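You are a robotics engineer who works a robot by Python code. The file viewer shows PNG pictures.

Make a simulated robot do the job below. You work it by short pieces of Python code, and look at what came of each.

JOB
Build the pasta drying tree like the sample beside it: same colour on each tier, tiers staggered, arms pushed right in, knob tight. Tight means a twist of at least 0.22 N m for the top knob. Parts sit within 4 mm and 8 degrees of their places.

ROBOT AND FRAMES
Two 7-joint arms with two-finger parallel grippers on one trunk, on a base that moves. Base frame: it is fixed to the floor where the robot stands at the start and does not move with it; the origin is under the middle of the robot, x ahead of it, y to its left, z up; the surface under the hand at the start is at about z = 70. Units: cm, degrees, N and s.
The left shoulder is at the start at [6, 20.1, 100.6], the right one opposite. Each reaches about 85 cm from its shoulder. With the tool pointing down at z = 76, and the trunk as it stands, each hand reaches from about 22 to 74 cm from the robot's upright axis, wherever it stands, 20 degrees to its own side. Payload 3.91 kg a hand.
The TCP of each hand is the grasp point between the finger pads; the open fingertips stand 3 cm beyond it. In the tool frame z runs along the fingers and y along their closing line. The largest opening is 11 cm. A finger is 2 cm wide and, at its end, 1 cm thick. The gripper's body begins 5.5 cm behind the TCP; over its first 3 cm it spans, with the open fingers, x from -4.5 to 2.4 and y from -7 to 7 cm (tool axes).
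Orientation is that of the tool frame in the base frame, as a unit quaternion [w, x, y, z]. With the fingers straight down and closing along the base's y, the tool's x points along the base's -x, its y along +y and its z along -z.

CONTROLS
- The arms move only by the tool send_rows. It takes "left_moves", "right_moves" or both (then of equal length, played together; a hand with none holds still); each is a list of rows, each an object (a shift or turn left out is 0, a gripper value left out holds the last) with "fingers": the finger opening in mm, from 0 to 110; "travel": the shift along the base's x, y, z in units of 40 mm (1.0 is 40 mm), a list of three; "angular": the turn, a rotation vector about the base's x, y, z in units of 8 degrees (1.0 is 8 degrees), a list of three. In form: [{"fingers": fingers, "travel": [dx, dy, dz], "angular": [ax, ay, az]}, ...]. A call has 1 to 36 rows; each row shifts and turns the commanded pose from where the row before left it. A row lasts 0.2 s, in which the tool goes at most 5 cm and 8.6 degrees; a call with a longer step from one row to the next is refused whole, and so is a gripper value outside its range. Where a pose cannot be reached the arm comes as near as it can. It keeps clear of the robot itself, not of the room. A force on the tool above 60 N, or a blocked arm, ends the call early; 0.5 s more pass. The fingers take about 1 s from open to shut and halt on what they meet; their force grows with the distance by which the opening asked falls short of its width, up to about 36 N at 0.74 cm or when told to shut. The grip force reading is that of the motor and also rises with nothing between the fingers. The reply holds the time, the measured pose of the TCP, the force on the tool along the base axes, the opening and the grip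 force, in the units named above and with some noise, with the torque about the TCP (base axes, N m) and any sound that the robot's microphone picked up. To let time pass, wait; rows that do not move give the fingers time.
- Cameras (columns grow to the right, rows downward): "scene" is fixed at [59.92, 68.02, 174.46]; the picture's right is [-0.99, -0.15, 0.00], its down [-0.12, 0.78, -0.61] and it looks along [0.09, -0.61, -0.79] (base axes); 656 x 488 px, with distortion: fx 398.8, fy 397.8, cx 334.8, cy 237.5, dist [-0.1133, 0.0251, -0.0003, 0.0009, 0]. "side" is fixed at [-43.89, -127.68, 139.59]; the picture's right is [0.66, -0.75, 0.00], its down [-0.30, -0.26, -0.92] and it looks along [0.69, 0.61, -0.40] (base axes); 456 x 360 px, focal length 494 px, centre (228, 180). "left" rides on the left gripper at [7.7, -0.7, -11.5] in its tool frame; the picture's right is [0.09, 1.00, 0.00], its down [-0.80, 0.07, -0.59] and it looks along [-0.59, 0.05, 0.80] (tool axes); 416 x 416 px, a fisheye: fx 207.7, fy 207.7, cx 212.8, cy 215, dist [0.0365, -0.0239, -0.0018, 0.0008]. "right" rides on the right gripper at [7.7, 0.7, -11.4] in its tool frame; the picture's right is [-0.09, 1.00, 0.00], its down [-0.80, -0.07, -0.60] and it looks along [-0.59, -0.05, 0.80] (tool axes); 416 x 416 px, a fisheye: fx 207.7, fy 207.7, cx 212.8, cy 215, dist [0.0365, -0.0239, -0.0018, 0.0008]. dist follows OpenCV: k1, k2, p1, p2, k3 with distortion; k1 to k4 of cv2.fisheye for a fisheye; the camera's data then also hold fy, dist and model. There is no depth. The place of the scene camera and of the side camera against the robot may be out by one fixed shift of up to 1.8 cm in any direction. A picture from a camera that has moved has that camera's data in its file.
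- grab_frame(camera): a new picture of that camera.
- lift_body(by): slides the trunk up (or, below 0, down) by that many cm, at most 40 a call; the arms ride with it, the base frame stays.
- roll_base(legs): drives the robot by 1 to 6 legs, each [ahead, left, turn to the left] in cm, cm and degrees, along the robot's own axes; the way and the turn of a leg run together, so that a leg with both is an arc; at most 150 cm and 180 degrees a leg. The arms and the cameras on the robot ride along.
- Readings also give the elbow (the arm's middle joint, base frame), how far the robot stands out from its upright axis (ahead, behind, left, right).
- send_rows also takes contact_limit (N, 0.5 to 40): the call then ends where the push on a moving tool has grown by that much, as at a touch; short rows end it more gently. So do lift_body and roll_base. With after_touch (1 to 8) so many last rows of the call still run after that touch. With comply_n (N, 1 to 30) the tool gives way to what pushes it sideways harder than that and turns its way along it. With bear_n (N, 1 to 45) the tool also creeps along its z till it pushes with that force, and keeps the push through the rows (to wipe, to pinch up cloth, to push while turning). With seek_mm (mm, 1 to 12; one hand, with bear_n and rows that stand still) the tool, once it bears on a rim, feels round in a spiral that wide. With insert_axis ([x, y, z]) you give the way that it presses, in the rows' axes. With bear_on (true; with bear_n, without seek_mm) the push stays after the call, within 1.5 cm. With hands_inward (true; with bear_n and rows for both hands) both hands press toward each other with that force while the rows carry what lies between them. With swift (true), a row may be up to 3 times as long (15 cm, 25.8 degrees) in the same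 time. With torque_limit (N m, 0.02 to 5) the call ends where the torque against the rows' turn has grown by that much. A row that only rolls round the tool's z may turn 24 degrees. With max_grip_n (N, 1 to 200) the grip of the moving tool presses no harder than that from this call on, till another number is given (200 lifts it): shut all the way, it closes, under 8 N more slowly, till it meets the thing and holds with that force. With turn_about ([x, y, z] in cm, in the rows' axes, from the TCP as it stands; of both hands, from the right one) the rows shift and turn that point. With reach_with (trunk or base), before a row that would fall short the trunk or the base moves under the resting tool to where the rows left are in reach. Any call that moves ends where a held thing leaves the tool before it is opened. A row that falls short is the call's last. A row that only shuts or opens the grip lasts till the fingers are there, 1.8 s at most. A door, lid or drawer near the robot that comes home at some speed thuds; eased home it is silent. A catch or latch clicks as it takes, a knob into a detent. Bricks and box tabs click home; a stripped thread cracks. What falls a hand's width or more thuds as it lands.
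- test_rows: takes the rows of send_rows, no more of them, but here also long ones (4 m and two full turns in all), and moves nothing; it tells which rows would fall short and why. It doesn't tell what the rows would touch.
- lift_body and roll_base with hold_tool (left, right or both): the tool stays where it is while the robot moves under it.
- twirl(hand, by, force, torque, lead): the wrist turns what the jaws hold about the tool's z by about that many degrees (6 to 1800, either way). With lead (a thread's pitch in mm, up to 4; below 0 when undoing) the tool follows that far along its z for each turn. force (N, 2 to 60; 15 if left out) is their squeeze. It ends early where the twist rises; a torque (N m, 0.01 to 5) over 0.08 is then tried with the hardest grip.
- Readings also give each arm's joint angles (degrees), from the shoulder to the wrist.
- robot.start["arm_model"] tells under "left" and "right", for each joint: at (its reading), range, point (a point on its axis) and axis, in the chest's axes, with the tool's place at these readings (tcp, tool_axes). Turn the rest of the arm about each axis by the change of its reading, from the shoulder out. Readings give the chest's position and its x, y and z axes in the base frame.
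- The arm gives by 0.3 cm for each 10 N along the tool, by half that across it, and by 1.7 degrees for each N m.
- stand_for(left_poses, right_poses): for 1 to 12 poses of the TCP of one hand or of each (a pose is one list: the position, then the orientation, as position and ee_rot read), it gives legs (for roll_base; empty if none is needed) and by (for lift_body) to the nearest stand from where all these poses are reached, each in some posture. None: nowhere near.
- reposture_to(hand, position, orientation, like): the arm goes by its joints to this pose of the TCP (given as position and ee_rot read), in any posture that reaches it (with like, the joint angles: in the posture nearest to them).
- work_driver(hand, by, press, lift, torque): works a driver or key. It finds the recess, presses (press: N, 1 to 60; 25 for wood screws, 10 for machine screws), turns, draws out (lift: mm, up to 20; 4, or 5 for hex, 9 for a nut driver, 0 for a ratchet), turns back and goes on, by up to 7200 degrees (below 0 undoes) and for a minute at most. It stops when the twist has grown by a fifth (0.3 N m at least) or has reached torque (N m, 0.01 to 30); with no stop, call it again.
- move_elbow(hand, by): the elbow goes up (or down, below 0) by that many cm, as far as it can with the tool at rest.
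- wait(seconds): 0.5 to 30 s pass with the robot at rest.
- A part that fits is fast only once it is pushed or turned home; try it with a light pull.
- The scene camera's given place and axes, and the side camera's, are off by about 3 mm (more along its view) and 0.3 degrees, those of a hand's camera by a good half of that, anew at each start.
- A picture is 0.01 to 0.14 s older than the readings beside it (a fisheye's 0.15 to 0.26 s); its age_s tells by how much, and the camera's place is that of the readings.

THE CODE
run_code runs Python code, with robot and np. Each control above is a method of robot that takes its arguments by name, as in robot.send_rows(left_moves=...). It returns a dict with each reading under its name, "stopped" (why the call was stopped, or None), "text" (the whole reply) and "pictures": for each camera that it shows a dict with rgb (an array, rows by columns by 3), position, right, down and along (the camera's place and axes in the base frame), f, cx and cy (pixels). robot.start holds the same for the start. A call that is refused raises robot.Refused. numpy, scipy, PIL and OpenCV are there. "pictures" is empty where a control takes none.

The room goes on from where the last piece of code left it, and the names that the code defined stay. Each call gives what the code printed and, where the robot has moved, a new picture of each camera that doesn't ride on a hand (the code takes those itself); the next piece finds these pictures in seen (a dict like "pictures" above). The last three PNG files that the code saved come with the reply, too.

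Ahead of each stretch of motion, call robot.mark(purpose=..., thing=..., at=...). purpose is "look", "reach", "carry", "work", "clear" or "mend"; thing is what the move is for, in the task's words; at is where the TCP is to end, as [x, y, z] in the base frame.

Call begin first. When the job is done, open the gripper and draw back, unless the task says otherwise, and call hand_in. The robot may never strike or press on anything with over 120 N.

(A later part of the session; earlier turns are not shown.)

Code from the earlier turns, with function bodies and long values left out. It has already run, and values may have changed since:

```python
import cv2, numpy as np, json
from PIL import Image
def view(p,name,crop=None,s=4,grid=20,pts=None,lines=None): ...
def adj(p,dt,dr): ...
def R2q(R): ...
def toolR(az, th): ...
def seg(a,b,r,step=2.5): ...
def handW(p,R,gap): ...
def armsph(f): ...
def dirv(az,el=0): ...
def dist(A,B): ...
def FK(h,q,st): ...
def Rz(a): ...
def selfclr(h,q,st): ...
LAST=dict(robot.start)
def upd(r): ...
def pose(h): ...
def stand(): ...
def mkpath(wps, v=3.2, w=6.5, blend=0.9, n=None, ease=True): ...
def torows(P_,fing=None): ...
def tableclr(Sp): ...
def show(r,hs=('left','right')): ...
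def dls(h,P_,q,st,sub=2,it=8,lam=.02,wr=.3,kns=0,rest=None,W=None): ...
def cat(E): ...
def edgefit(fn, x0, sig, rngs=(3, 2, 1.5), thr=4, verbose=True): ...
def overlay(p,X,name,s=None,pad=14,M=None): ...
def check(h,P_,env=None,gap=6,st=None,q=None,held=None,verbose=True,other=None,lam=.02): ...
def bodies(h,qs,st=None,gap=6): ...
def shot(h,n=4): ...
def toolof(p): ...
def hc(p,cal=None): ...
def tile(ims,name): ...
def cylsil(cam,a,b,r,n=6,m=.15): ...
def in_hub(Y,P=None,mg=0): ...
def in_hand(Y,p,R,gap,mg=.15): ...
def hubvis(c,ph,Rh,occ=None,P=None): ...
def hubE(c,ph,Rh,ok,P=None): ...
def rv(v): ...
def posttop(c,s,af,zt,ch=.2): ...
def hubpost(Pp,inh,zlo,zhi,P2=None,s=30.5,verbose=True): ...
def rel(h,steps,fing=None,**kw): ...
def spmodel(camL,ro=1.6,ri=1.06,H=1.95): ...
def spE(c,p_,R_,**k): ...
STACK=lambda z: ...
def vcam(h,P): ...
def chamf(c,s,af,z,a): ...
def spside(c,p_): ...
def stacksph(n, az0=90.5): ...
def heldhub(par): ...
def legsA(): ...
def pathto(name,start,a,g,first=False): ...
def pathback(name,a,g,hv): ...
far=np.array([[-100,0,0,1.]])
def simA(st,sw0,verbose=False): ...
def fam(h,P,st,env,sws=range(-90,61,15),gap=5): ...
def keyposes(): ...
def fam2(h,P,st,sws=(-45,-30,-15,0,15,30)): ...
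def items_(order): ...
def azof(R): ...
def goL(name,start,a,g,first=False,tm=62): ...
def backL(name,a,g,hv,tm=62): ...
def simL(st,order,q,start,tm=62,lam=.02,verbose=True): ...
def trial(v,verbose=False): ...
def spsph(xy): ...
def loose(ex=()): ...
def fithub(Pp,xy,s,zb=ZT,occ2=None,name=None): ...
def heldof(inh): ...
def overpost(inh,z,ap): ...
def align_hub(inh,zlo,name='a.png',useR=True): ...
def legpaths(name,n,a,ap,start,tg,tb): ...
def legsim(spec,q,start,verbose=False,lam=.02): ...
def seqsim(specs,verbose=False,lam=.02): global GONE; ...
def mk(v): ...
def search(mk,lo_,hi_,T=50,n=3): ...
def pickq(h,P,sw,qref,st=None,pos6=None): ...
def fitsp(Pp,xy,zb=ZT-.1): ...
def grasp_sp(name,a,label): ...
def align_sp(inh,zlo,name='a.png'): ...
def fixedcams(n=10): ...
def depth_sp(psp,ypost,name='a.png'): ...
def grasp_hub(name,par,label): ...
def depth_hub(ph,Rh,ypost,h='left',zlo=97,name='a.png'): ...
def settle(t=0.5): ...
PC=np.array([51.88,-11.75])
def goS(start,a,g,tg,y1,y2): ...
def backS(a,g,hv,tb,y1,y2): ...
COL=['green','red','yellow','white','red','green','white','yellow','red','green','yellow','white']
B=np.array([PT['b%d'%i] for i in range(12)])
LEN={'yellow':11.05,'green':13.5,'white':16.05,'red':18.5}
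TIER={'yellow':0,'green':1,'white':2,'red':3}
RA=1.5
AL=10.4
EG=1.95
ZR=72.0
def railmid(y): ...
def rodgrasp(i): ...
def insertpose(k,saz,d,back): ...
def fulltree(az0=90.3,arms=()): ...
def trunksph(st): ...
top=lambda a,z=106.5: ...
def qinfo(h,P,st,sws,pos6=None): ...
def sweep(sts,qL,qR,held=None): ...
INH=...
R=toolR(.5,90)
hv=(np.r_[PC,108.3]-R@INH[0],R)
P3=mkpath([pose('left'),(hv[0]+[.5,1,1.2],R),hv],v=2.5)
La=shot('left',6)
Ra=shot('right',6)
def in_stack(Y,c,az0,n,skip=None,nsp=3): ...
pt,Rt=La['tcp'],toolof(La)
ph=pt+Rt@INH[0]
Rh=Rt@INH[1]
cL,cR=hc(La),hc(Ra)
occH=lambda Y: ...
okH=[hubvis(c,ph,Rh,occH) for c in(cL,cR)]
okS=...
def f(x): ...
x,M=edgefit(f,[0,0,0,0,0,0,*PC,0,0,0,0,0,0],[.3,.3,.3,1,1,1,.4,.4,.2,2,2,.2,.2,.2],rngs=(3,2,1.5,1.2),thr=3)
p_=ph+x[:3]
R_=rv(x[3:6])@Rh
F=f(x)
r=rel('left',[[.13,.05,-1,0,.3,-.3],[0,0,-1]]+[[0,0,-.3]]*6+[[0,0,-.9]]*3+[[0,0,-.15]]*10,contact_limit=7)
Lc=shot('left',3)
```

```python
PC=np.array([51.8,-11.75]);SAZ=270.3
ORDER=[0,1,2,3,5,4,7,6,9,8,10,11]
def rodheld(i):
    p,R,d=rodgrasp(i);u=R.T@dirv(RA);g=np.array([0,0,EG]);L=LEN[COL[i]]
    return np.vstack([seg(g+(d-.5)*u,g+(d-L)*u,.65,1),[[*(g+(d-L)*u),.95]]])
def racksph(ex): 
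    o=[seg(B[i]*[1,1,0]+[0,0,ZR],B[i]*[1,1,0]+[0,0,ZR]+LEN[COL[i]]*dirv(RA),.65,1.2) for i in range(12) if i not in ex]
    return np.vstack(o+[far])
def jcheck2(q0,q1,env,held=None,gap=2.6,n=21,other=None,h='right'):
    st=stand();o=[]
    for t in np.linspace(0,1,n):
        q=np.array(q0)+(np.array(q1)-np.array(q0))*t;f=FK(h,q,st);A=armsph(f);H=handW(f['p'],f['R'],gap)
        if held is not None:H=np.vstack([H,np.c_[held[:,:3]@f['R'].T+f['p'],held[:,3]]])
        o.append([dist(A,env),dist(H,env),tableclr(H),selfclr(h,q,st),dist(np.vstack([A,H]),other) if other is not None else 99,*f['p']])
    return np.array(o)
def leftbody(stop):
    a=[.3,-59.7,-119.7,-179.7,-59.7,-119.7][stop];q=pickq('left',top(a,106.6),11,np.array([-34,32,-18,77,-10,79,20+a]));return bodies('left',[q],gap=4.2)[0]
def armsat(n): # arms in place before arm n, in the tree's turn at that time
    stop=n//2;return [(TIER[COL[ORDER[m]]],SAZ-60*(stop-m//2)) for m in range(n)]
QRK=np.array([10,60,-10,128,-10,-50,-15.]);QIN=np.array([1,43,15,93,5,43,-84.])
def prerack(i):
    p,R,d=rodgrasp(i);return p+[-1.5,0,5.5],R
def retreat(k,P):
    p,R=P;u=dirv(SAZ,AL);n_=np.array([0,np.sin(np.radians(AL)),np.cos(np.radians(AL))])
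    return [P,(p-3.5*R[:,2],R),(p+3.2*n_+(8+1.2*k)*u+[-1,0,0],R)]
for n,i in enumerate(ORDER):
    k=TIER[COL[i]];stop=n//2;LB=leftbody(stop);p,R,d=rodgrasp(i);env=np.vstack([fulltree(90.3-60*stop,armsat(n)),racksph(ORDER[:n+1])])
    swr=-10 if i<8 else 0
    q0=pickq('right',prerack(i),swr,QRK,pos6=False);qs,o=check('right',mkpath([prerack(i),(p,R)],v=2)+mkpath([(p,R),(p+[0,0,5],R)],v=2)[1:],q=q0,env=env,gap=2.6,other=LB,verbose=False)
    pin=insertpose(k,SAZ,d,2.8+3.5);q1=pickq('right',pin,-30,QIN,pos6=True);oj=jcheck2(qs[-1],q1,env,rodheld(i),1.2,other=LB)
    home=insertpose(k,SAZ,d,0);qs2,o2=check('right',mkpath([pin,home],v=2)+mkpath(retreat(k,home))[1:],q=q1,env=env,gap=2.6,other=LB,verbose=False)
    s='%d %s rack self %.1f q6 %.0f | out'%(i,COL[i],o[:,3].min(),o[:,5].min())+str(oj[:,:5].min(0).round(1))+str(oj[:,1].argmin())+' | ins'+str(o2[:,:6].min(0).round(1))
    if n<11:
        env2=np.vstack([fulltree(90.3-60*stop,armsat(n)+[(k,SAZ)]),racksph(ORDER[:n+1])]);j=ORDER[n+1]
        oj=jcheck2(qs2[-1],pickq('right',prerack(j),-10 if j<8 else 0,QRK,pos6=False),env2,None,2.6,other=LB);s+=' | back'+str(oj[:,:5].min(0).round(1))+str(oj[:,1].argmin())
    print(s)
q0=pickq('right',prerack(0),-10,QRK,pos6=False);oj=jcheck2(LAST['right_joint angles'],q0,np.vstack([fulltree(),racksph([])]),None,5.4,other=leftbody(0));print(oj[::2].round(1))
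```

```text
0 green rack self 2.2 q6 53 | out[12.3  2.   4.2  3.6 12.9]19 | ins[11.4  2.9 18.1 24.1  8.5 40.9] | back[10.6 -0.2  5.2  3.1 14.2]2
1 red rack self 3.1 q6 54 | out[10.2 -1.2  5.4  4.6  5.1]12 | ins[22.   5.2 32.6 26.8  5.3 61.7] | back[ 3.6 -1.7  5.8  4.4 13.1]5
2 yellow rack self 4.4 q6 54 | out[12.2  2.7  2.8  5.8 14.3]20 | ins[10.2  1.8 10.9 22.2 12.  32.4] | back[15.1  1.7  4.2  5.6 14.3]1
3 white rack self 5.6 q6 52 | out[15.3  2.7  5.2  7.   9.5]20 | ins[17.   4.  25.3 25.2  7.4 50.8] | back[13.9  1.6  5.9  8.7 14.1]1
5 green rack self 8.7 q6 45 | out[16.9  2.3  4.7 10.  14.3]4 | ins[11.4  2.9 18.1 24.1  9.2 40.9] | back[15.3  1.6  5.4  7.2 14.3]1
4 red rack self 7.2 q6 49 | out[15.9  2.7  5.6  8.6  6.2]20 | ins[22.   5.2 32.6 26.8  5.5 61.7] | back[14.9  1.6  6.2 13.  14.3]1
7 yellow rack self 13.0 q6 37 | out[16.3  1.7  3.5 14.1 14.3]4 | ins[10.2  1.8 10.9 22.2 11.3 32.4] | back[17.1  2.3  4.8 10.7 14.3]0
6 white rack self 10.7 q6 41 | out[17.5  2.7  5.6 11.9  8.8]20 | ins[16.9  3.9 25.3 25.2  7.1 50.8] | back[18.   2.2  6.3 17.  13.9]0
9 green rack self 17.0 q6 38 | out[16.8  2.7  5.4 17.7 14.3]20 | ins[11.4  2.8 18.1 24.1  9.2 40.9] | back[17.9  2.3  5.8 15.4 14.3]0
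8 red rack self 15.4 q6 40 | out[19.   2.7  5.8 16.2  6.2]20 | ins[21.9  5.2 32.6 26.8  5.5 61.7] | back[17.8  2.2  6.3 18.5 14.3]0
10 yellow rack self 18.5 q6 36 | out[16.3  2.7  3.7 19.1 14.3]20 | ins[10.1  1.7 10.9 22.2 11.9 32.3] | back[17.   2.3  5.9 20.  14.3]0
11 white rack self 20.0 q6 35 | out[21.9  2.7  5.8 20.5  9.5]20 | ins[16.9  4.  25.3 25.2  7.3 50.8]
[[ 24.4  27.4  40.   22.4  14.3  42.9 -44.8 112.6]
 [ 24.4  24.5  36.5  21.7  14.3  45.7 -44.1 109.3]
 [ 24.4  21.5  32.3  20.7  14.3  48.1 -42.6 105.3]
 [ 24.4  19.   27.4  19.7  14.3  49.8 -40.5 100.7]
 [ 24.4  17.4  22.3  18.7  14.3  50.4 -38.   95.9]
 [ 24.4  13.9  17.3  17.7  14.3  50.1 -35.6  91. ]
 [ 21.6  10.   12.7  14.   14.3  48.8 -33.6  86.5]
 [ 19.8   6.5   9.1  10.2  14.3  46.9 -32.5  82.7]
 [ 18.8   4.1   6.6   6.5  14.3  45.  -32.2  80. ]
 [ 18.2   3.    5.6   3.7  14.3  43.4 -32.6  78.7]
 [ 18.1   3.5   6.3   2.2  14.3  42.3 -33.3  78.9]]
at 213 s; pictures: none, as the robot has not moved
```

```python
def prerack(i):
    p,R,d=rodgrasp(i);return p+[.5 if i<4 else -1,0,5],R
def score(oj): return min(oj[:,0].min(),oj[:,1].min(),oj[:,2].min()+.7,oj[:,3].min()+.8,oj[:,4].min())
def envat(n,after=False):
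    i=ORDER[n];return np.vstack([fulltree(90.3-60*(n//2),armsat(n)+([(TIER[COL[i]],SAZ)] if after else [])),racksph(ORDER[:n+1])])
def plan_out(n,start,q,LB,d=None):
    i=ORDER[n];k=TIER[COL[i]];d=d or rodgrasp(i)[2];env=envat(n);p,R=start;best=None
    for cost,(off,so) in enumerate([([0,0,6],5),([1,-2,8],5),([1,-5,9],5),([2,-8,11],6),([2,-12,12],7),([3,-16,14],8)]):
        Pl=mkpath([(p,R),(p+[0,0,3.5],R),(p+off,R)],v=2.6);qs=dls('right',Pl,q,stand(),it=4)
        for sw in(-30,-20,-40):
            pin=insertpose(k,SAZ,d,2.8+so);q1=pickq('right',pin,sw,QIN,pos6=True);s=score(jcheck2(qs[-1],q1,env,rodheld(i),1.2,15,LB))
            if best is None or s>best[0]+.2:best=(s,Pl,pin,q1,(off,so,sw))
        if best[0]>=3.6:break
    return best
def plan_back(n,start,q,LB):
    k=TIER[COL[ORDER[n]]];j=ORDER[n+1];env=np.vstack([envat(n,True)]);p,R=start;best=None
    u=dirv(SAZ,AL);n_=np.array([0,np.sin(np.radians(AL)),np.cos(np.radians(AL))])
    for back,dx in[(9+1.2*k,0),(12+1.2*k,0),(15+1.2*k,0),(18+1.5*k,-1),(22+1.5*k,-2)]:
        Pl=mkpath([(p,R),(p-3.6*R[:,2],R),(p+3.6*n_+(6+1.2*k)*u,R),(p+3.6*n_+back*u+[dx,0,-(back-9-1.2*k)*.25],R)],v=3);qs=dls('right',Pl,q,stand(),it=4)
        for sw in((-10,-20,0) if j<8 else(0,-10,10)):
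            q1=pickq('right',prerack(j),sw,QRK,pos6=False);s=score(jcheck2(qs[-1],q1,env,None,2.6,15,LB))
            if best is None or s>best[0]+.2:best=(s,Pl,prerack(j),q1,(back,sw))
        if best[0]>=3.6:break
    return best
q0=pickq('right',prerack(0),-10,QRK,pos6=False);print('first',score(jcheck2(LAST['right_joint angles'],q0,np.vstack([fulltree(),racksph([])]),None,5.4,other=leftbody(0))))
for n,i in enumerate(ORDER):
    k=TIER[COL[i]];LB=leftbody(n//2);p,R,d=rodgrasp(i);q=dls('right',mkpath([prerack(i),(p,R)],v=2),q0,stand())[-1]
    b=plan_out(n,(p,R),q,LB);home=insertpose(k,SAZ,d,0);q=dls('right',mkpath([b[2],home]),b[3],stand())[-1];s='%d %s out %.1f %s'%(i,COL[i],b[0],b[4])
    if n<11: b=plan_back(n,home,q,LB);q0=b[3];s+=' back %.1f %s'%(b[0],b[4])
    print(s)
```

```text
first 2.691861323126936
0 green out 3.9 ([0, 0, 6], 5, -20) back 2.4 (13.2, -10)
1 red out 3.7 ([1, -5, 9], 5, -20) back 3.1 (18.6, -10)
2 yellow out 4.2 ([0, 0, 6], 5, -30) back 2.2 (9.0, -20)
3 white out 4.2 ([0, 0, 6], 5, -30) back 3.0 (14.4, -20)
5 green out 3.9 ([0, 0, 6], 5, -40) back 2.8 (13.2, -20)
4 red out 4.2 ([0, 0, 6], 5, -30) back 3.1 (15.6, -10)
7 yellow out 4.0 ([1, -2, 8], 5, -30) back 2.4 (9.0, -20)
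6 white out 4.2 ([0, 0, 6], 5, -30) back 3.3 (11.4, 0)
9 green out 3.7 ([0, 0, 6], 5, -30) back 3.1 (10.2, 0)
8 red out 4.2 ([0, 0, 6], 5, -30) back 3.3 (12.6, 0)
10 yellow out 4.2 ([0, 0, 6], 5, -30) back 3.4 (9.0, 0)
11 white out 4.2 ([0, 0, 6], 5, -30)
at 213 s; pictures: none, as the robot has not moved
```

```python
import inspect
sc,sd_=fixedcams();pl=shot('left');pr=shot('right')
view(sc,'a.png',None,2,0);view(sd_,'b.png',None,3,0)
Image.fromarray(np.hstack([view(pl,None,None,2,0),view(pr,None,None,2,0)])).save('c.png')
print(stand(),pose('left')[0],pose('right')[0]);print(B.round(2),COL,LEN,TIER,ORDER,QRK,QIN)
print({k:v for k,v in LAST.items() if k not in('pictures','text')})
```

```text
[2.22, -21.92, np.float64(-0.005729577932209639), 102.96] [ 51.7  -11.77 106.58] [ 43.07 -44.85 112.52]
[[ 38.9  -33.4   72.07]
 [ 36.49 -36.95  72.  ]
 [ 40.27 -40.12  72.17]
 [ 37.84 -43.69  72.1 ]
 [ 36.76 -47.15  72.01]
 [ 39.34 -50.51  72.08]
 [ 38.04 -53.9   72.13]
 [ 40.7  -57.22  72.13]
 [ 37.1  -60.78  71.93]
 [ 39.69 -64.16  72.03]
 [ 40.89 -67.57  72.03]
 [ 38.53 -70.97  72.04]] ['green', 'red', 'yellow', 'white', 'red', 'green', 'white', 'yellow', 'red', 'green', 'yellow', 'white'] {'yellow': 11.05, 'green': 13.5, 'white': 16.05, 'red': 18.5} {'yellow': 0, 'green': 1, 'white': 2, 'red': 3} [0, 1, 2, 3, 5, 4, 7, 6, 9, 8, 10, 11] [ 10.  60. -10. 128. -10. -50. -15.] [  1.  43.  15.  93.   5.  43. -84.]
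{'stopped': None, 'clock': 212.7, 'left_position': [51.7, -11.77, 106.58], 'left_ee_rot': [-0.003, -0.003, 1.0, 0.001], 'left_wrist_force': [-3.8, -1.3, -0.6], 'left_ft_torque': [-0.03, 0.01, 0.01], 'left_finger_gap': 4.1, 'left_gripper_force': 35.7, 'left_joint angles': [-33.6, 32.0, -18.2, 77.2, -9.8, 78.8, 20.3], 'left_elbow': [23.08, -1.04, 133.39], 'right_position': [43.07, -44.85, 112.52], 'right_ee_rot': [0.314, -0.53, 0.756, 0.22], 'right_wrist_force': [1.2, -0.8, -0.3], 'right_ft_torque': [0.0, -0.01, -0.01], 'right_finger_gap': 5.37, 'right_gripper_force': 0.1, 'right_joint angles': [70.9, -0.3, 57.3, 100.4, 27.0, 72.3, -93.0], 'right_elbow': [7.96, -53.21, 134.97], 'trunk travel left (down, up)': [-47.4, 11.6], 'robot x, y, heading': [1.79, -21.78, 0.2], 'stands out': [54.6, 28.7, 29.7, 42.9], 'chest position': [2.22, -21.92, 102.96], 'chest axes': [[1.0, -0.0001, -0.0013], [0.0001, 1.0, 0.0007], [0.0013, -0.0007, 1.0]], 'arm_model': {'left': {'at': [-43.88, 40.37, -5.09, 74.47, -12.28, 78.53, 43.49], 'range': [[-129.0, 129.0], [-84.0, 118.0], [-147.0, 147.0], [2.0, 152.0], [-164.0, 164.0], [-115.0, 115.0], [-172.0, 172.0]], 'point': [[5.89, 14.71, -15.1], [5.87, 20.25, 0.01], [10.59, 18.63, 8.83], [21.61, 14.85, 29.43], [28.71, 8.12, 27.46], [43.81, -6.2, 23.29], [43.82, -6.2, 16.29]], 'axis': [[-0.0012, 0.3439, 0.939], [0.6935, 0.6768, -0.247], [-0.4657, 0.1596, -0.8704], [0.642, 0.7379, -0.2082], [-0.7115, 0.6746, 0.1969], [0.6881, 0.7256, 0.0004], [-0.0018, 0.0012, 1.0]], 'slides': [False, False, False, False, False, False, False], 'tcp': [43.84, -6.22, 2.79], 'tool_axes': [[-1.0, -0.0001, -0.0018], [-0.0001, 1.0, -0.0012], [0.0018, -0.0012, -1.0]]}, 'right': {'at': [21.77, -6.39, -6.42, 111.4, -20.03, 66.45, -21.51], 'range': [[-129.0, 129.0], [-84.0, 118.0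], [-147.0, 147.0], [2.0, 152.0], [-164.0, 164.0], [-115.0, 115.0], [-172.0, 172.0]], 'point': [[5.89, -14.53, -15.07], [5.87, -20.03, 0.05], [4.81, -23.09, 9.66], [2.34, -30.21, 32.09], [10.86, -33.57, 28.12], [28.96, -40.71, 19.68], [28.98, -40.72, 12.68]], 'axis': [[0.0012, 0.3419, -0.9397], [0.3704, 0.8727, 0.318], [-0.1045, -0.301, 0.9479], [0.4713, 0.8243, 0.3138], [0.8535, -0.3366, -0.3978], [0.3667, 0.9303, -0.0005], [0.0016, -0.0012, -1.0]], 'slides': [False, False, False, False, False, False, False], 'tcp': [29.0, -40.74, -0.82], 'tool_axes': [[-1.0, 0.0001, -0.0016], [0.0001, 1.0, -0.0012], [0.0016, -0.0012, -1.0]]}}, "left joints allow a turn about the tool's z of": [210.0, -200.0], "right joints allow a turn about the tool's z of": [260.0, -80.0], 'left_mean force': [-2.11, -0.92, -0.83], 'right_mean force': [0.27, -0.27, 0.02], 'stopped in row 10 (left hand)': "the force on the tool changed by as much as was asked; the commanded pose now lies on the row's line, as far along as the tool got", 'stopped in row 25 (left hand)': "the force on the tool changed by as much as was asked; the commanded pose now lies on the row's line, as far along as the tool got", 'stopped in row 24 (right hand)': "the force on the tool changed by as much as was asked; the commanded pose now lies on the row's line, as far along as the tool got", 'stopped in row 33 (left hand)': "the force on the tool changed by as much as was asked; the commanded pose now lies on the row's line, as far along as the tool got", 'stopped in row 8 (left hand)': "the force on the tool changed by as much as was asked; the commanded pose now lies on the row's line, as far along as the tool got", 'stopped in row 6 (left hand)': "the force on the tool changed by as much as was asked; the commanded pose now lies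 on the row's line, as far along as the tool got", 'stopped in row 18 (left hand)': "the force on the tool changed by as much as was asked; the commanded pose now lies on the row's line, as far along as the tool got", 'stopped in row 21 (left hand)': "the force on the tool changed by as much as was asked; the commanded pose now lies on the row's line, as far along as the tool got", 'stopped in row 19 (left hand)': "the force on the tool changed by as much as was asked; the commanded pose now lies on the row's line, as far along as the tool got"}
at 213 s; pictures: a.png, b.png, c.png
```

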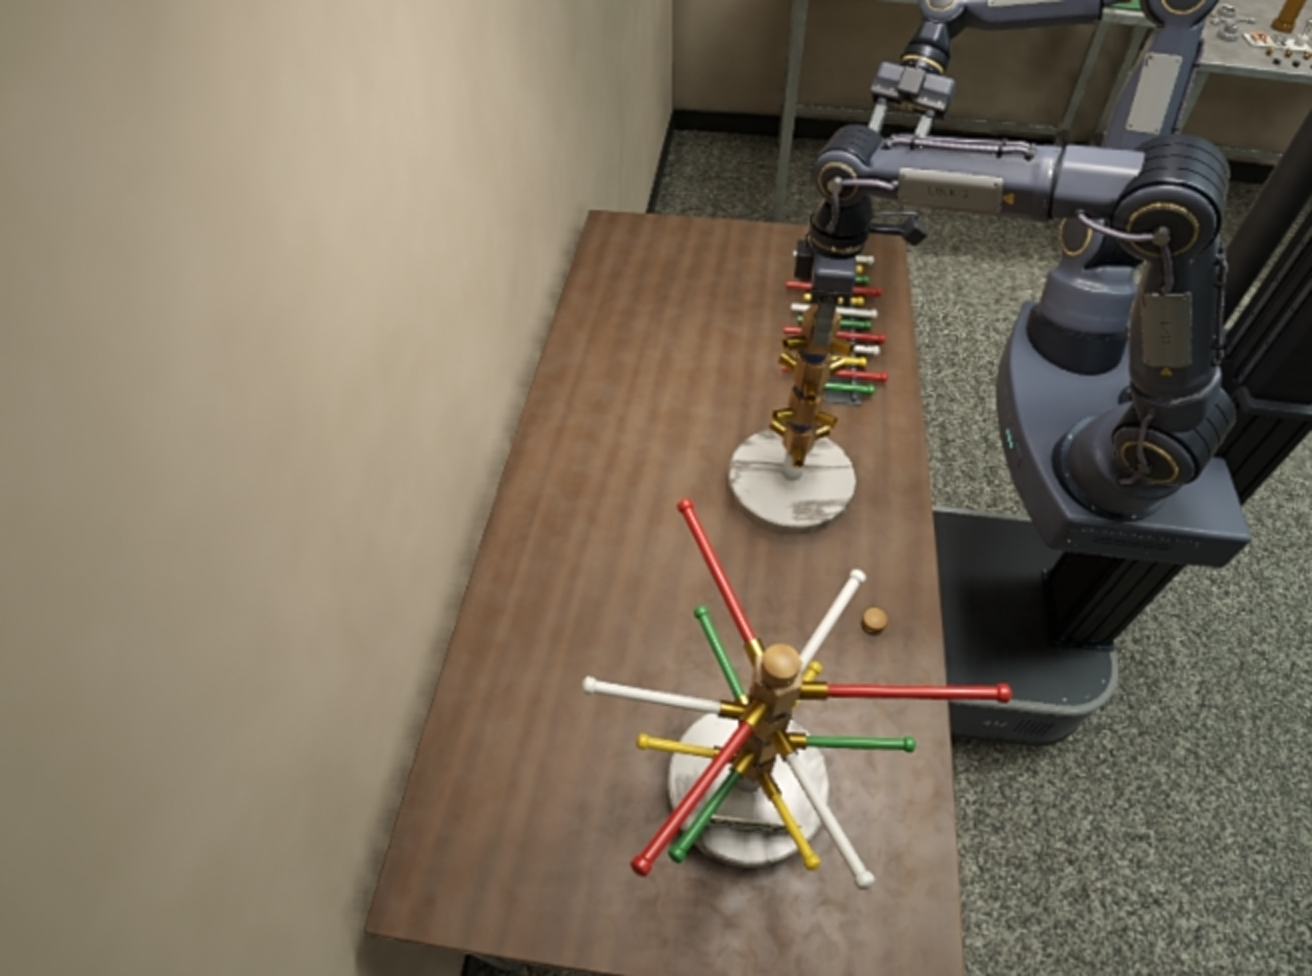

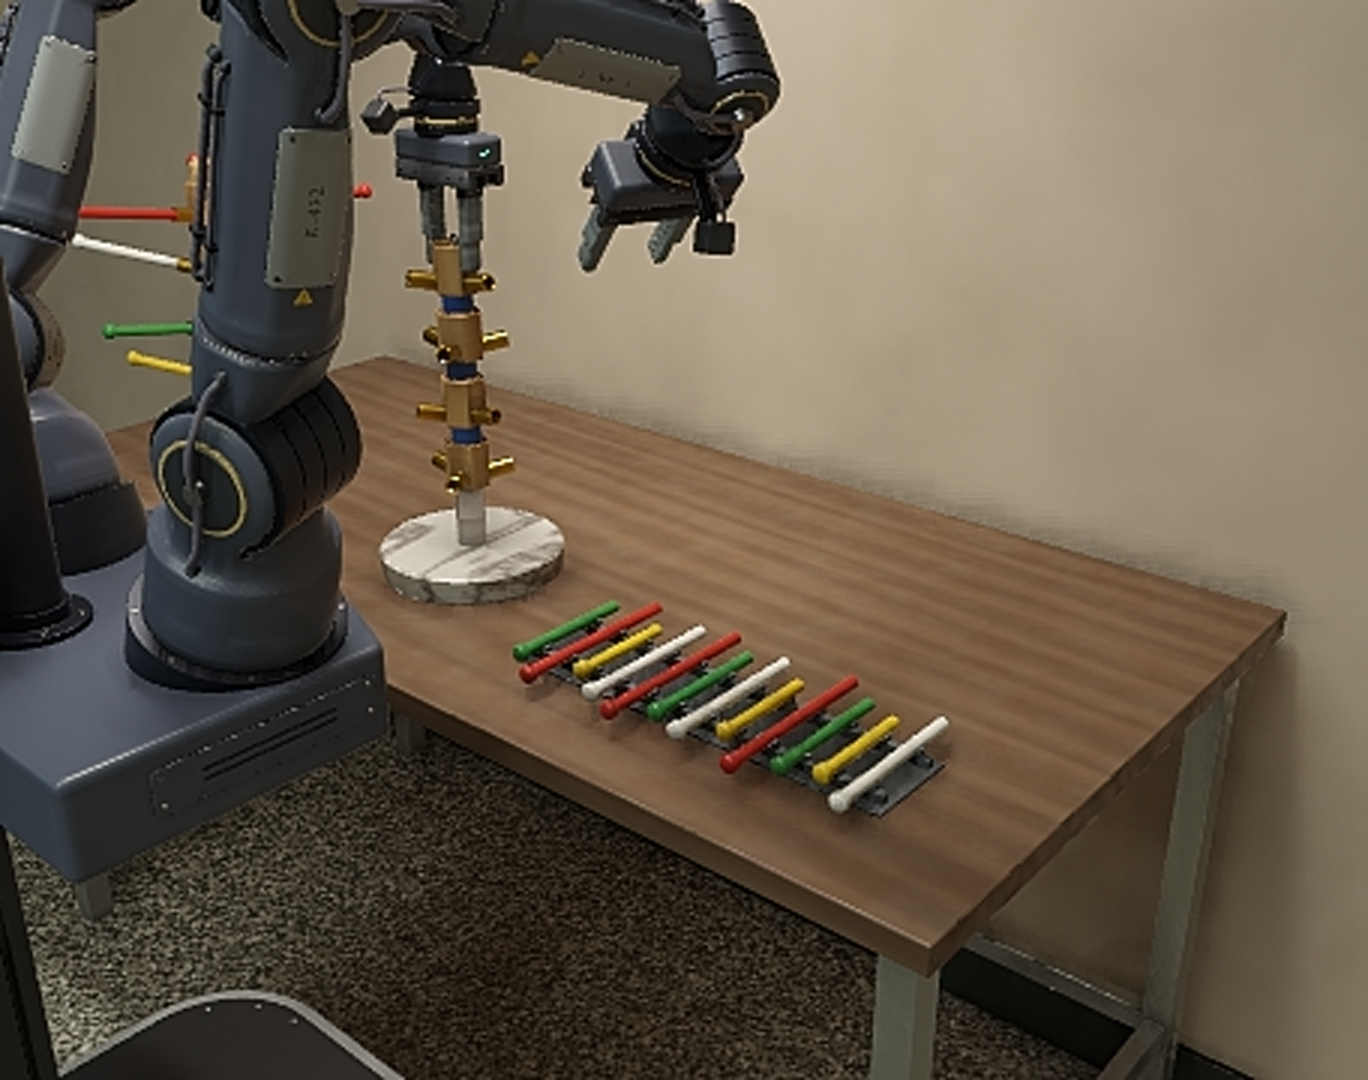

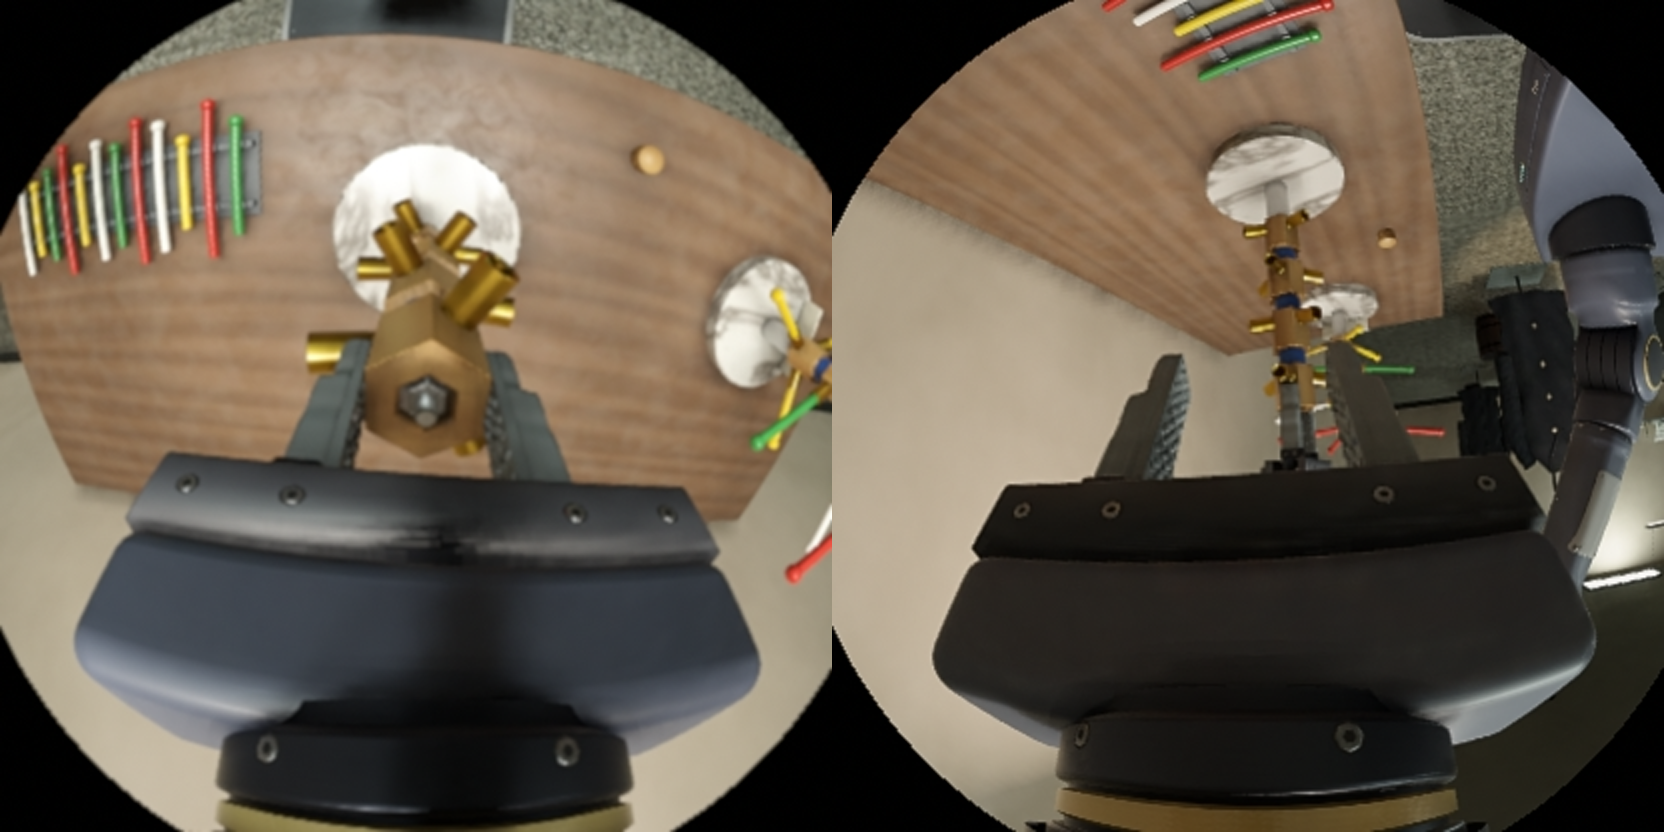

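```python
for k in list(LAST):
    if k.startswith('stopped in'): del LAST[k]
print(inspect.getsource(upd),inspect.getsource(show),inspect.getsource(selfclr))
LB=leftbody(0);env=np.vstack([fulltree(90.3,[]),racksph([])])
q0=LAST['right_joint angles']
for sw in(-25,-20,-10,0,10):
    q1=pickq('right',prerack(0),sw,QRK,pos6=False)
    if q1 is None: continue
    o=jcheck2(q0,q1,env,None,2.6,21,LB);print(sw,q1.round(),o[:,:5].min(0).round(1),o[:,:5].argmin(0))
print(o[::2,5:].round(1));print(prerack(0)[0],rodgrasp(0)[0],rodgrasp(0)[2])
```

```text
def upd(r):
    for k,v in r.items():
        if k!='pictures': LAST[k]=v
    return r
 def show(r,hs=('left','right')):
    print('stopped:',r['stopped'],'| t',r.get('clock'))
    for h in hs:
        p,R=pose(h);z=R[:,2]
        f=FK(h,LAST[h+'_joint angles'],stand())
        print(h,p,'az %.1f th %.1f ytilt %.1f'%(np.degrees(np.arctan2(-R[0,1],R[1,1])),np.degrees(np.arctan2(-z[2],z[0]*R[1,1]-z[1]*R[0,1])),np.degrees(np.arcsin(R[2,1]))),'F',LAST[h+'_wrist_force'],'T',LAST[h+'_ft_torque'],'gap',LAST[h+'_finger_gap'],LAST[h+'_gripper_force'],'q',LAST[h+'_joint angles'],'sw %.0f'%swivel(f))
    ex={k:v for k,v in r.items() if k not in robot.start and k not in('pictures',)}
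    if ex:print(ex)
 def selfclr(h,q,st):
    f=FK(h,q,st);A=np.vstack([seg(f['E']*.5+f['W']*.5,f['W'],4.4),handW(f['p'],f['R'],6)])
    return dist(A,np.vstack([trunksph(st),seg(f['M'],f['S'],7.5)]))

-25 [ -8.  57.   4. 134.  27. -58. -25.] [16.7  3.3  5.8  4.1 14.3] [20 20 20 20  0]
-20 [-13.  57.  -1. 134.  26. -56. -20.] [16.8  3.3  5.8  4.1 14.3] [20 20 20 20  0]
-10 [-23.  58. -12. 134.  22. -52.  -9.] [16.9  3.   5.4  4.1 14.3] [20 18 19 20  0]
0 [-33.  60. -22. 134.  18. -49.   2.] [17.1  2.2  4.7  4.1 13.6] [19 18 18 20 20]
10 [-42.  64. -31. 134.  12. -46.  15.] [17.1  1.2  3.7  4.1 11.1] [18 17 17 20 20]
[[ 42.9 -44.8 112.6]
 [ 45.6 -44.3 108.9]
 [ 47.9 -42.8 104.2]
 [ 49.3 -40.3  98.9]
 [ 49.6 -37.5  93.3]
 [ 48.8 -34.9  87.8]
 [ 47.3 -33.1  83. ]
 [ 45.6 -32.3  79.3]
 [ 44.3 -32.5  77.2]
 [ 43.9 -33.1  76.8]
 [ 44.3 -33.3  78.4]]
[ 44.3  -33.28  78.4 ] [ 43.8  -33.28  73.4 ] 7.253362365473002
at 213 s; pictures: none, as the robot has not moved
```

```python
p,R=prerack(0);p=p+[-.5,0,2.5]
q1=pickq('right',(p,R),-15,QRK,pos6=False)
o=jcheck2(q0,q1,env,None,5.4,21,LB);print(q1.round(),o[:,:5].min(0).round(1),o[:,:5].argmin(0));print(o[::2,5:].round(1))
if score(o)>3:
    robot.mark(purpose='reach',thing='green arm',at=[float(a) for a in rodgrasp(0)[0]])
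    r=upd(robot.reposture_to(hand='right',position=[float(a) for a in p],orientation=[float(a) for a in R2q(R)],like=[float(a) for a in q1]));show(r)
    settle();P0=shot('right');view(P0,'a.png',None,3,20)
```

```text
[-20.  51.  -6. 137.  27. -51. -17.] [18.9  5.3  8.   3.7 14.3] [18 19 19 20  0]
[[ 42.9 -44.8 112.6]
 [ 45.7 -44.  109.7]
 [ 48.1 -42.6 106.2]
 [ 49.8 -40.7 102.2]
 [ 50.7 -38.4  97.9]
 [ 50.7 -36.2  93.5]
 [ 49.9 -34.3  89.3]
 [ 48.4 -33.   85.6]
 [ 46.7 -32.5  82.8]
 [ 45.1 -32.7  81.2]
 [ 43.8 -33.3  80.9]]
stopped: None | t 216.2
left [ 51.7  -11.76 106.58] az 0.3 th 90.5 ytilt 0.0 F [-2.4, -2.7, -0.3] T [-0.05, 0.0, 0.01] gap 4.1 36.2 q [-33.7, 32.0, -18.2, 77.4, -9.8, 78.6, 20.4] sw 11
right [ 43.81 -33.31  80.88] az 1.7 th 46.2 ytilt 0.2 F [0.7, -1.4, -0.2] T [0.02, -0.02, 0.02] gap 5.37 0.0 q [-20.7, 51.6, -7.2, 136.8, 25.9, -51.1, -15.8] sw -14
at 217 s; pictures: scene, side, a.png
```

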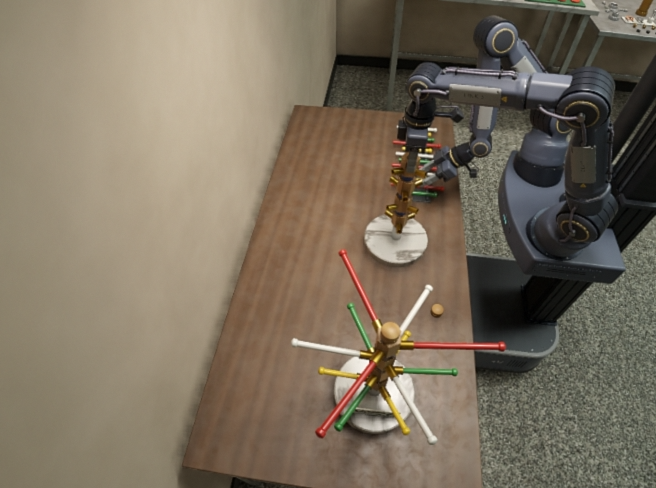

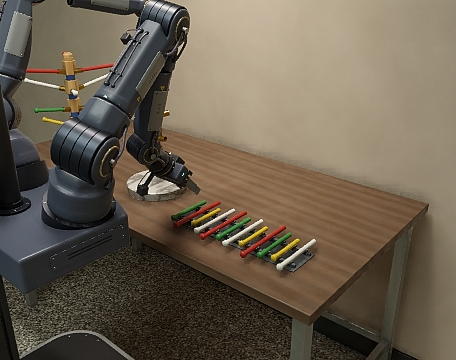

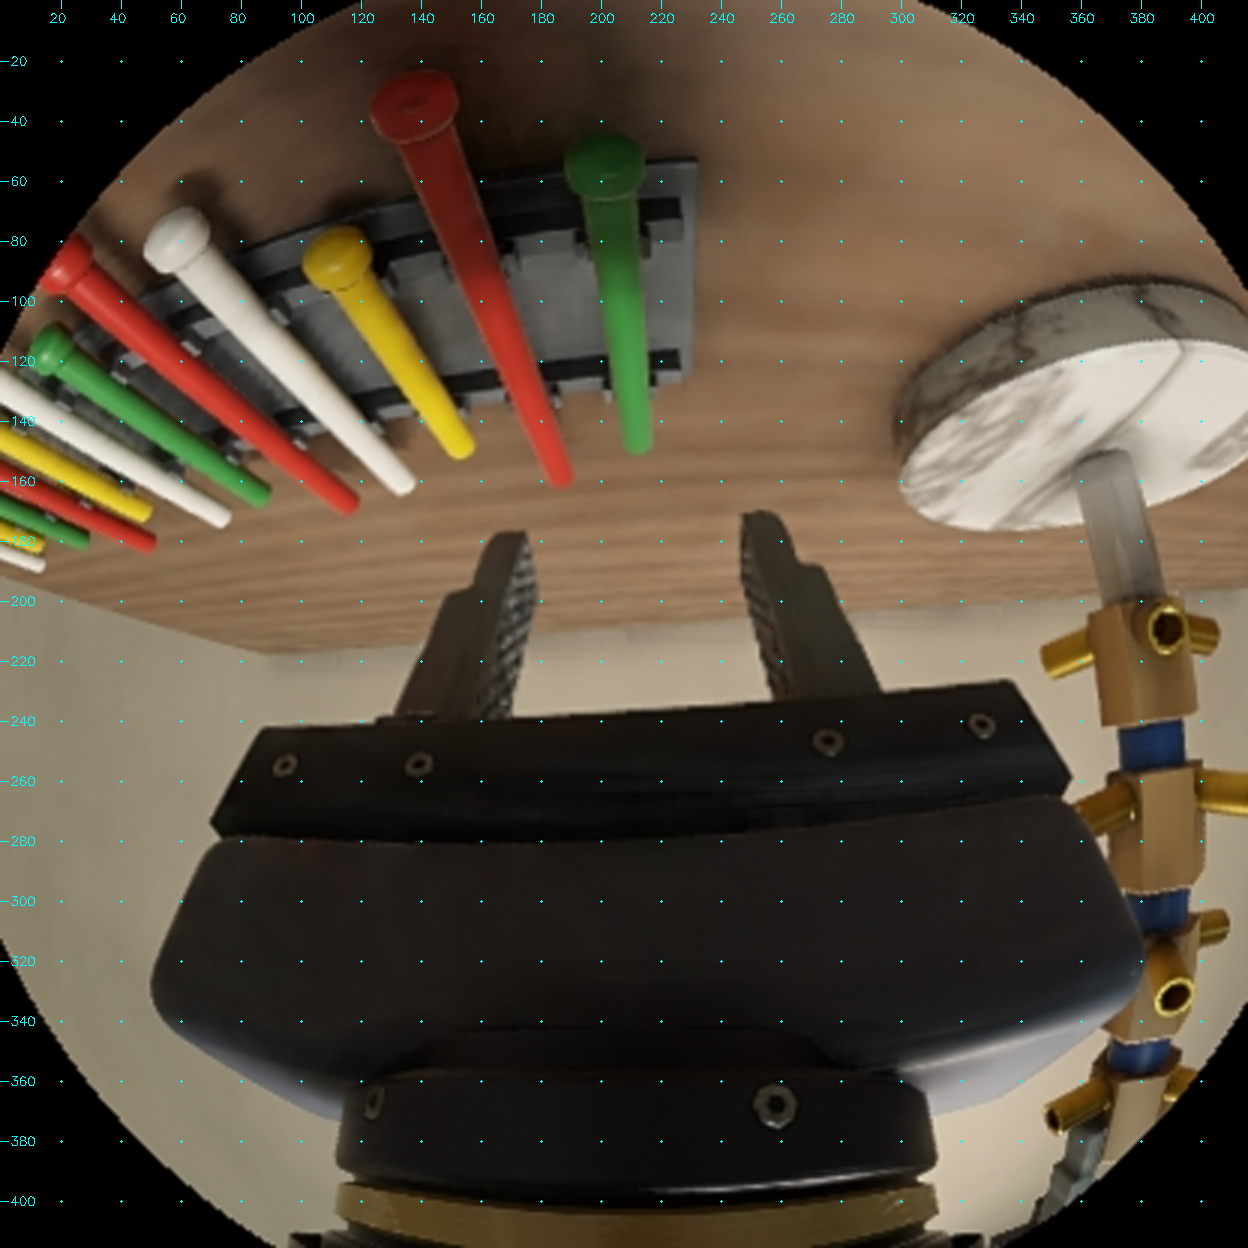

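```python
c=hc(P0)
def rodE(c,b,az,L,r=.6,el=0,t0=1.3,n=10):
    u=dirv(az,el);return cat(cylsil(c['position'],b+t0*u,b+(L-.1)*u,r,n,.04))
def f(x):
    E=[]
    for i in range(5):
        b=np.array([B[i][0],B[i][1]+x[0]+x[4]*i,ZR+x[1]]);b[1]+=(b[0]-45)*np.tan(np.radians(x[2]-RA))
        E.append((c,*rodE(c,b,x[2],LEN[COL[i]],x[3])))
    return E
x,M=edgefit(f,[0,0,RA,.6,0],[.5,.5,2,.1,.05],rngs=(5,3,2,1.5))
X=np.vstack([e[1] for e in f(x)]+[np.array([[B[i][0],B[i][1]+x[0]+x[4]*i,ZR+x[1]]])+np.array([[0],[LEN[COL[i]]]])*dirv(x[2]) for i in range(5)])
overlay(c,X,'a.png',s=5,pad=25);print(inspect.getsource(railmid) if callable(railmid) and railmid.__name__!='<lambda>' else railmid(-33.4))
```

```text
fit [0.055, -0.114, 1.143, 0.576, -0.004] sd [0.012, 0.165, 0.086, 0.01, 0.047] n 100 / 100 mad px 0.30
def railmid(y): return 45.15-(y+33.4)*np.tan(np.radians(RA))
at 217 s; pictures: a.png
```

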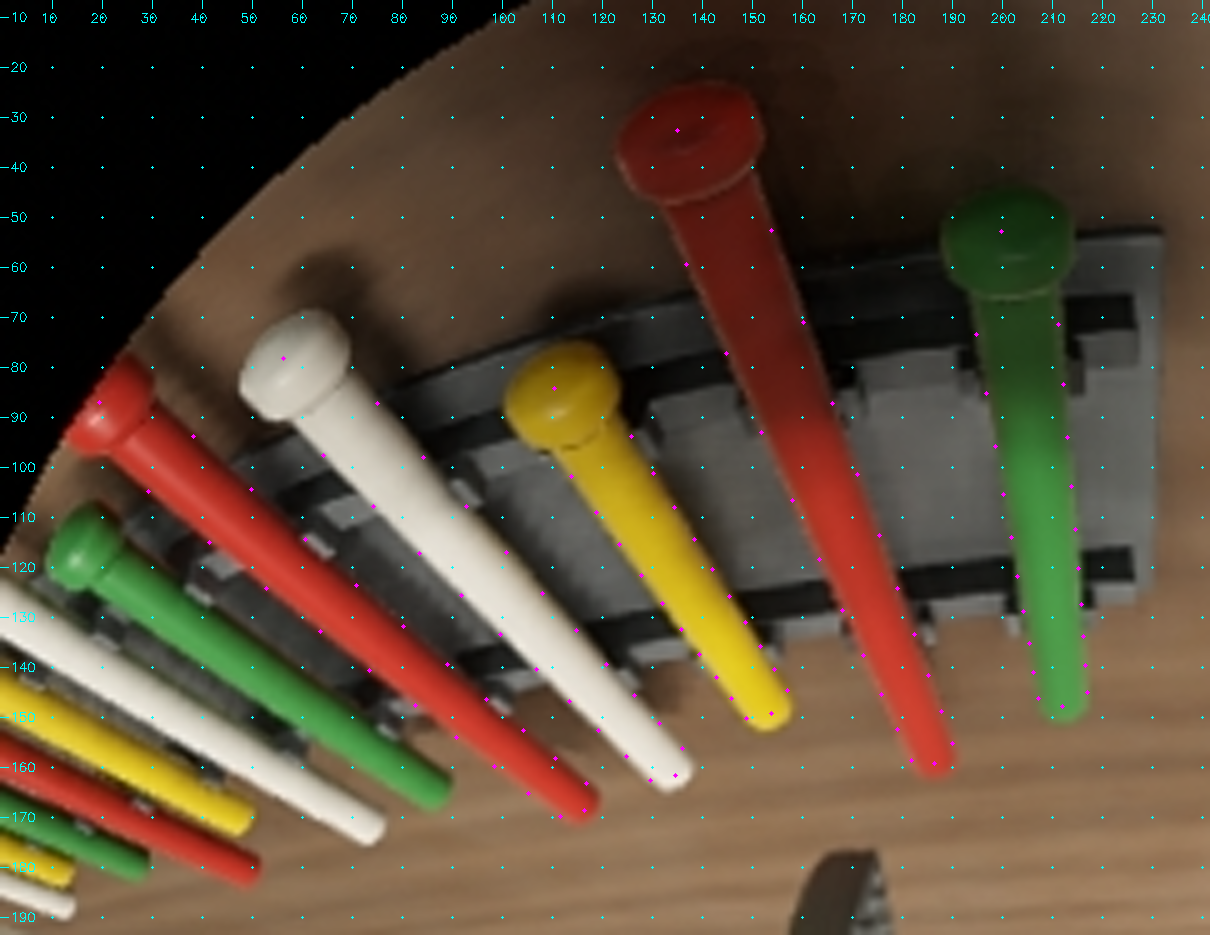

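```python
RA=1.3;ZR=71.95
def go(h,P_,fing=None,**kw):
    r=upd(robot.send_rows(**{h+'_moves':torows(P_,fing)},**kw));show(r,[h]);return r
pg,Rg,d0=rodgrasp(0);pg=pg+[0,.05,0]
p,R=pose('right')
Pp=mkpath([(p,R),(pg+[0,0,4],Rg),(pg,Rg)],v=1.0);check('right',Pp,env=fulltree(90.3,[]),gap=2.4)
r=go('right',Pp,23,contact_limit=6)
settle();P1=shot('right');view(P1,'a.png',(100,40,330,280),5,20);print(pg)
```

```text
right n 10 arm/hand/table/self/other/q6/lim [19.9  9.5  0.7  3.6 14.3 51.1 15.2] at [ 1 10 10  3  0  0  0] sw [-14. -15.] err 0.0 q [-15.  69.  -7. 130.  20. -61. -11.]
stopped: None | t 220.3
right [ 43.64 -33.34  73.45] az 1.0 th 45.7 ytilt -0.0 F [0.1, -0.1, 0.0] T [-0.05, -0.01, -0.01] gap 2.27 0.0 q [-15.6, 68.7, -7.3, 130.5, 20.1, -61.7, -10.2] sw -15
{"right joints allow a turn about the tool's z of": [280.0, -180.0]}
[ 43.8  -33.24  73.35]
at 221 s; pictures: scene, side, a.png
```

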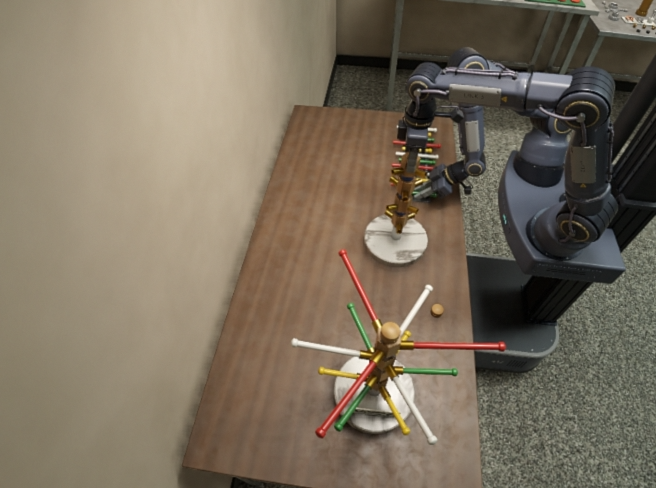

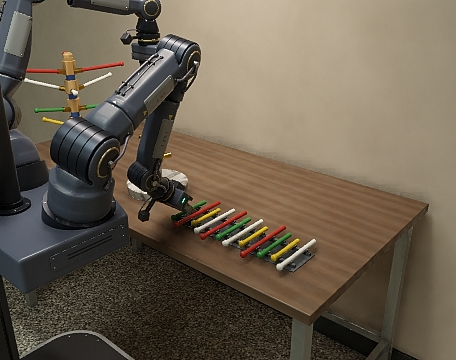

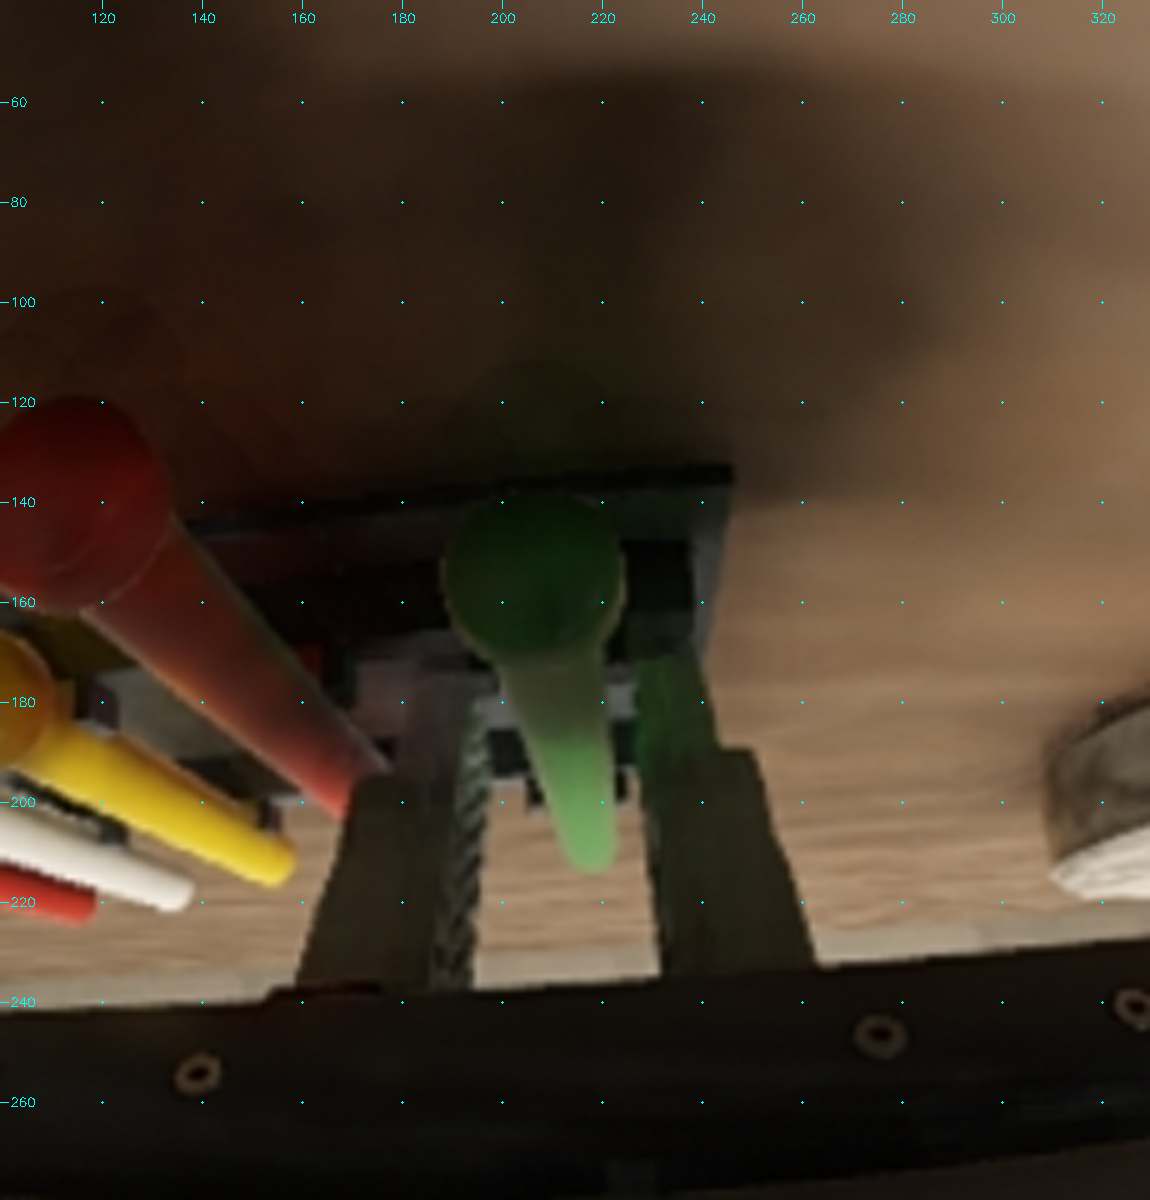

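```python
r=upd(robot.send_rows(right_moves=[{'fingers':0,'travel':[0,.08/4,0]},{'fingers':0},{'fingers':0},{'fingers':0},{'fingers':0}],max_grip_n=200));show(r,['right'])
pG,RG=pose('right');P2=shot('right');view(P2,'a.png',(150,110,290,250),7,10)
dd=LEN['green']-((pG+EG*RG[:,2])-B[0])@dirv(RA);print('d',dd)
best=plan_out(0,(pG,RG),LAST['right_joint angles'],LB,dd);print(best[0],best[2][0],best[3].round(),best[4],len(best[1]))
```

```text
stopped: None | t 222.4
right [ 43.72 -33.3   73.37] az 1.0 th 45.8 ytilt -0.0 F [0.1, -0.8, 0.6] T [0.03, 0.0, -0.01] gap 1.01 35.6 q [-15.8, 68.5, -7.2, 130.4, 20.3, -61.4, -10.3] sw -15
{'left_mean force': [-3.16, -1.98, -0.59], 'right_mean force': [0.11, -0.03, 0.02], "right joints allow a turn about the tool's z of": [280.0, -180.0]}
d 7.323981592004158
3.8919919035721633 [ 51.89 -29.85  92.4 ] [ -4.  38.  -0.  94.  18.  49. -99.] ([0, 0, 6], 5, -20) 6
at 222 s; pictures: scene, side, a.png
```

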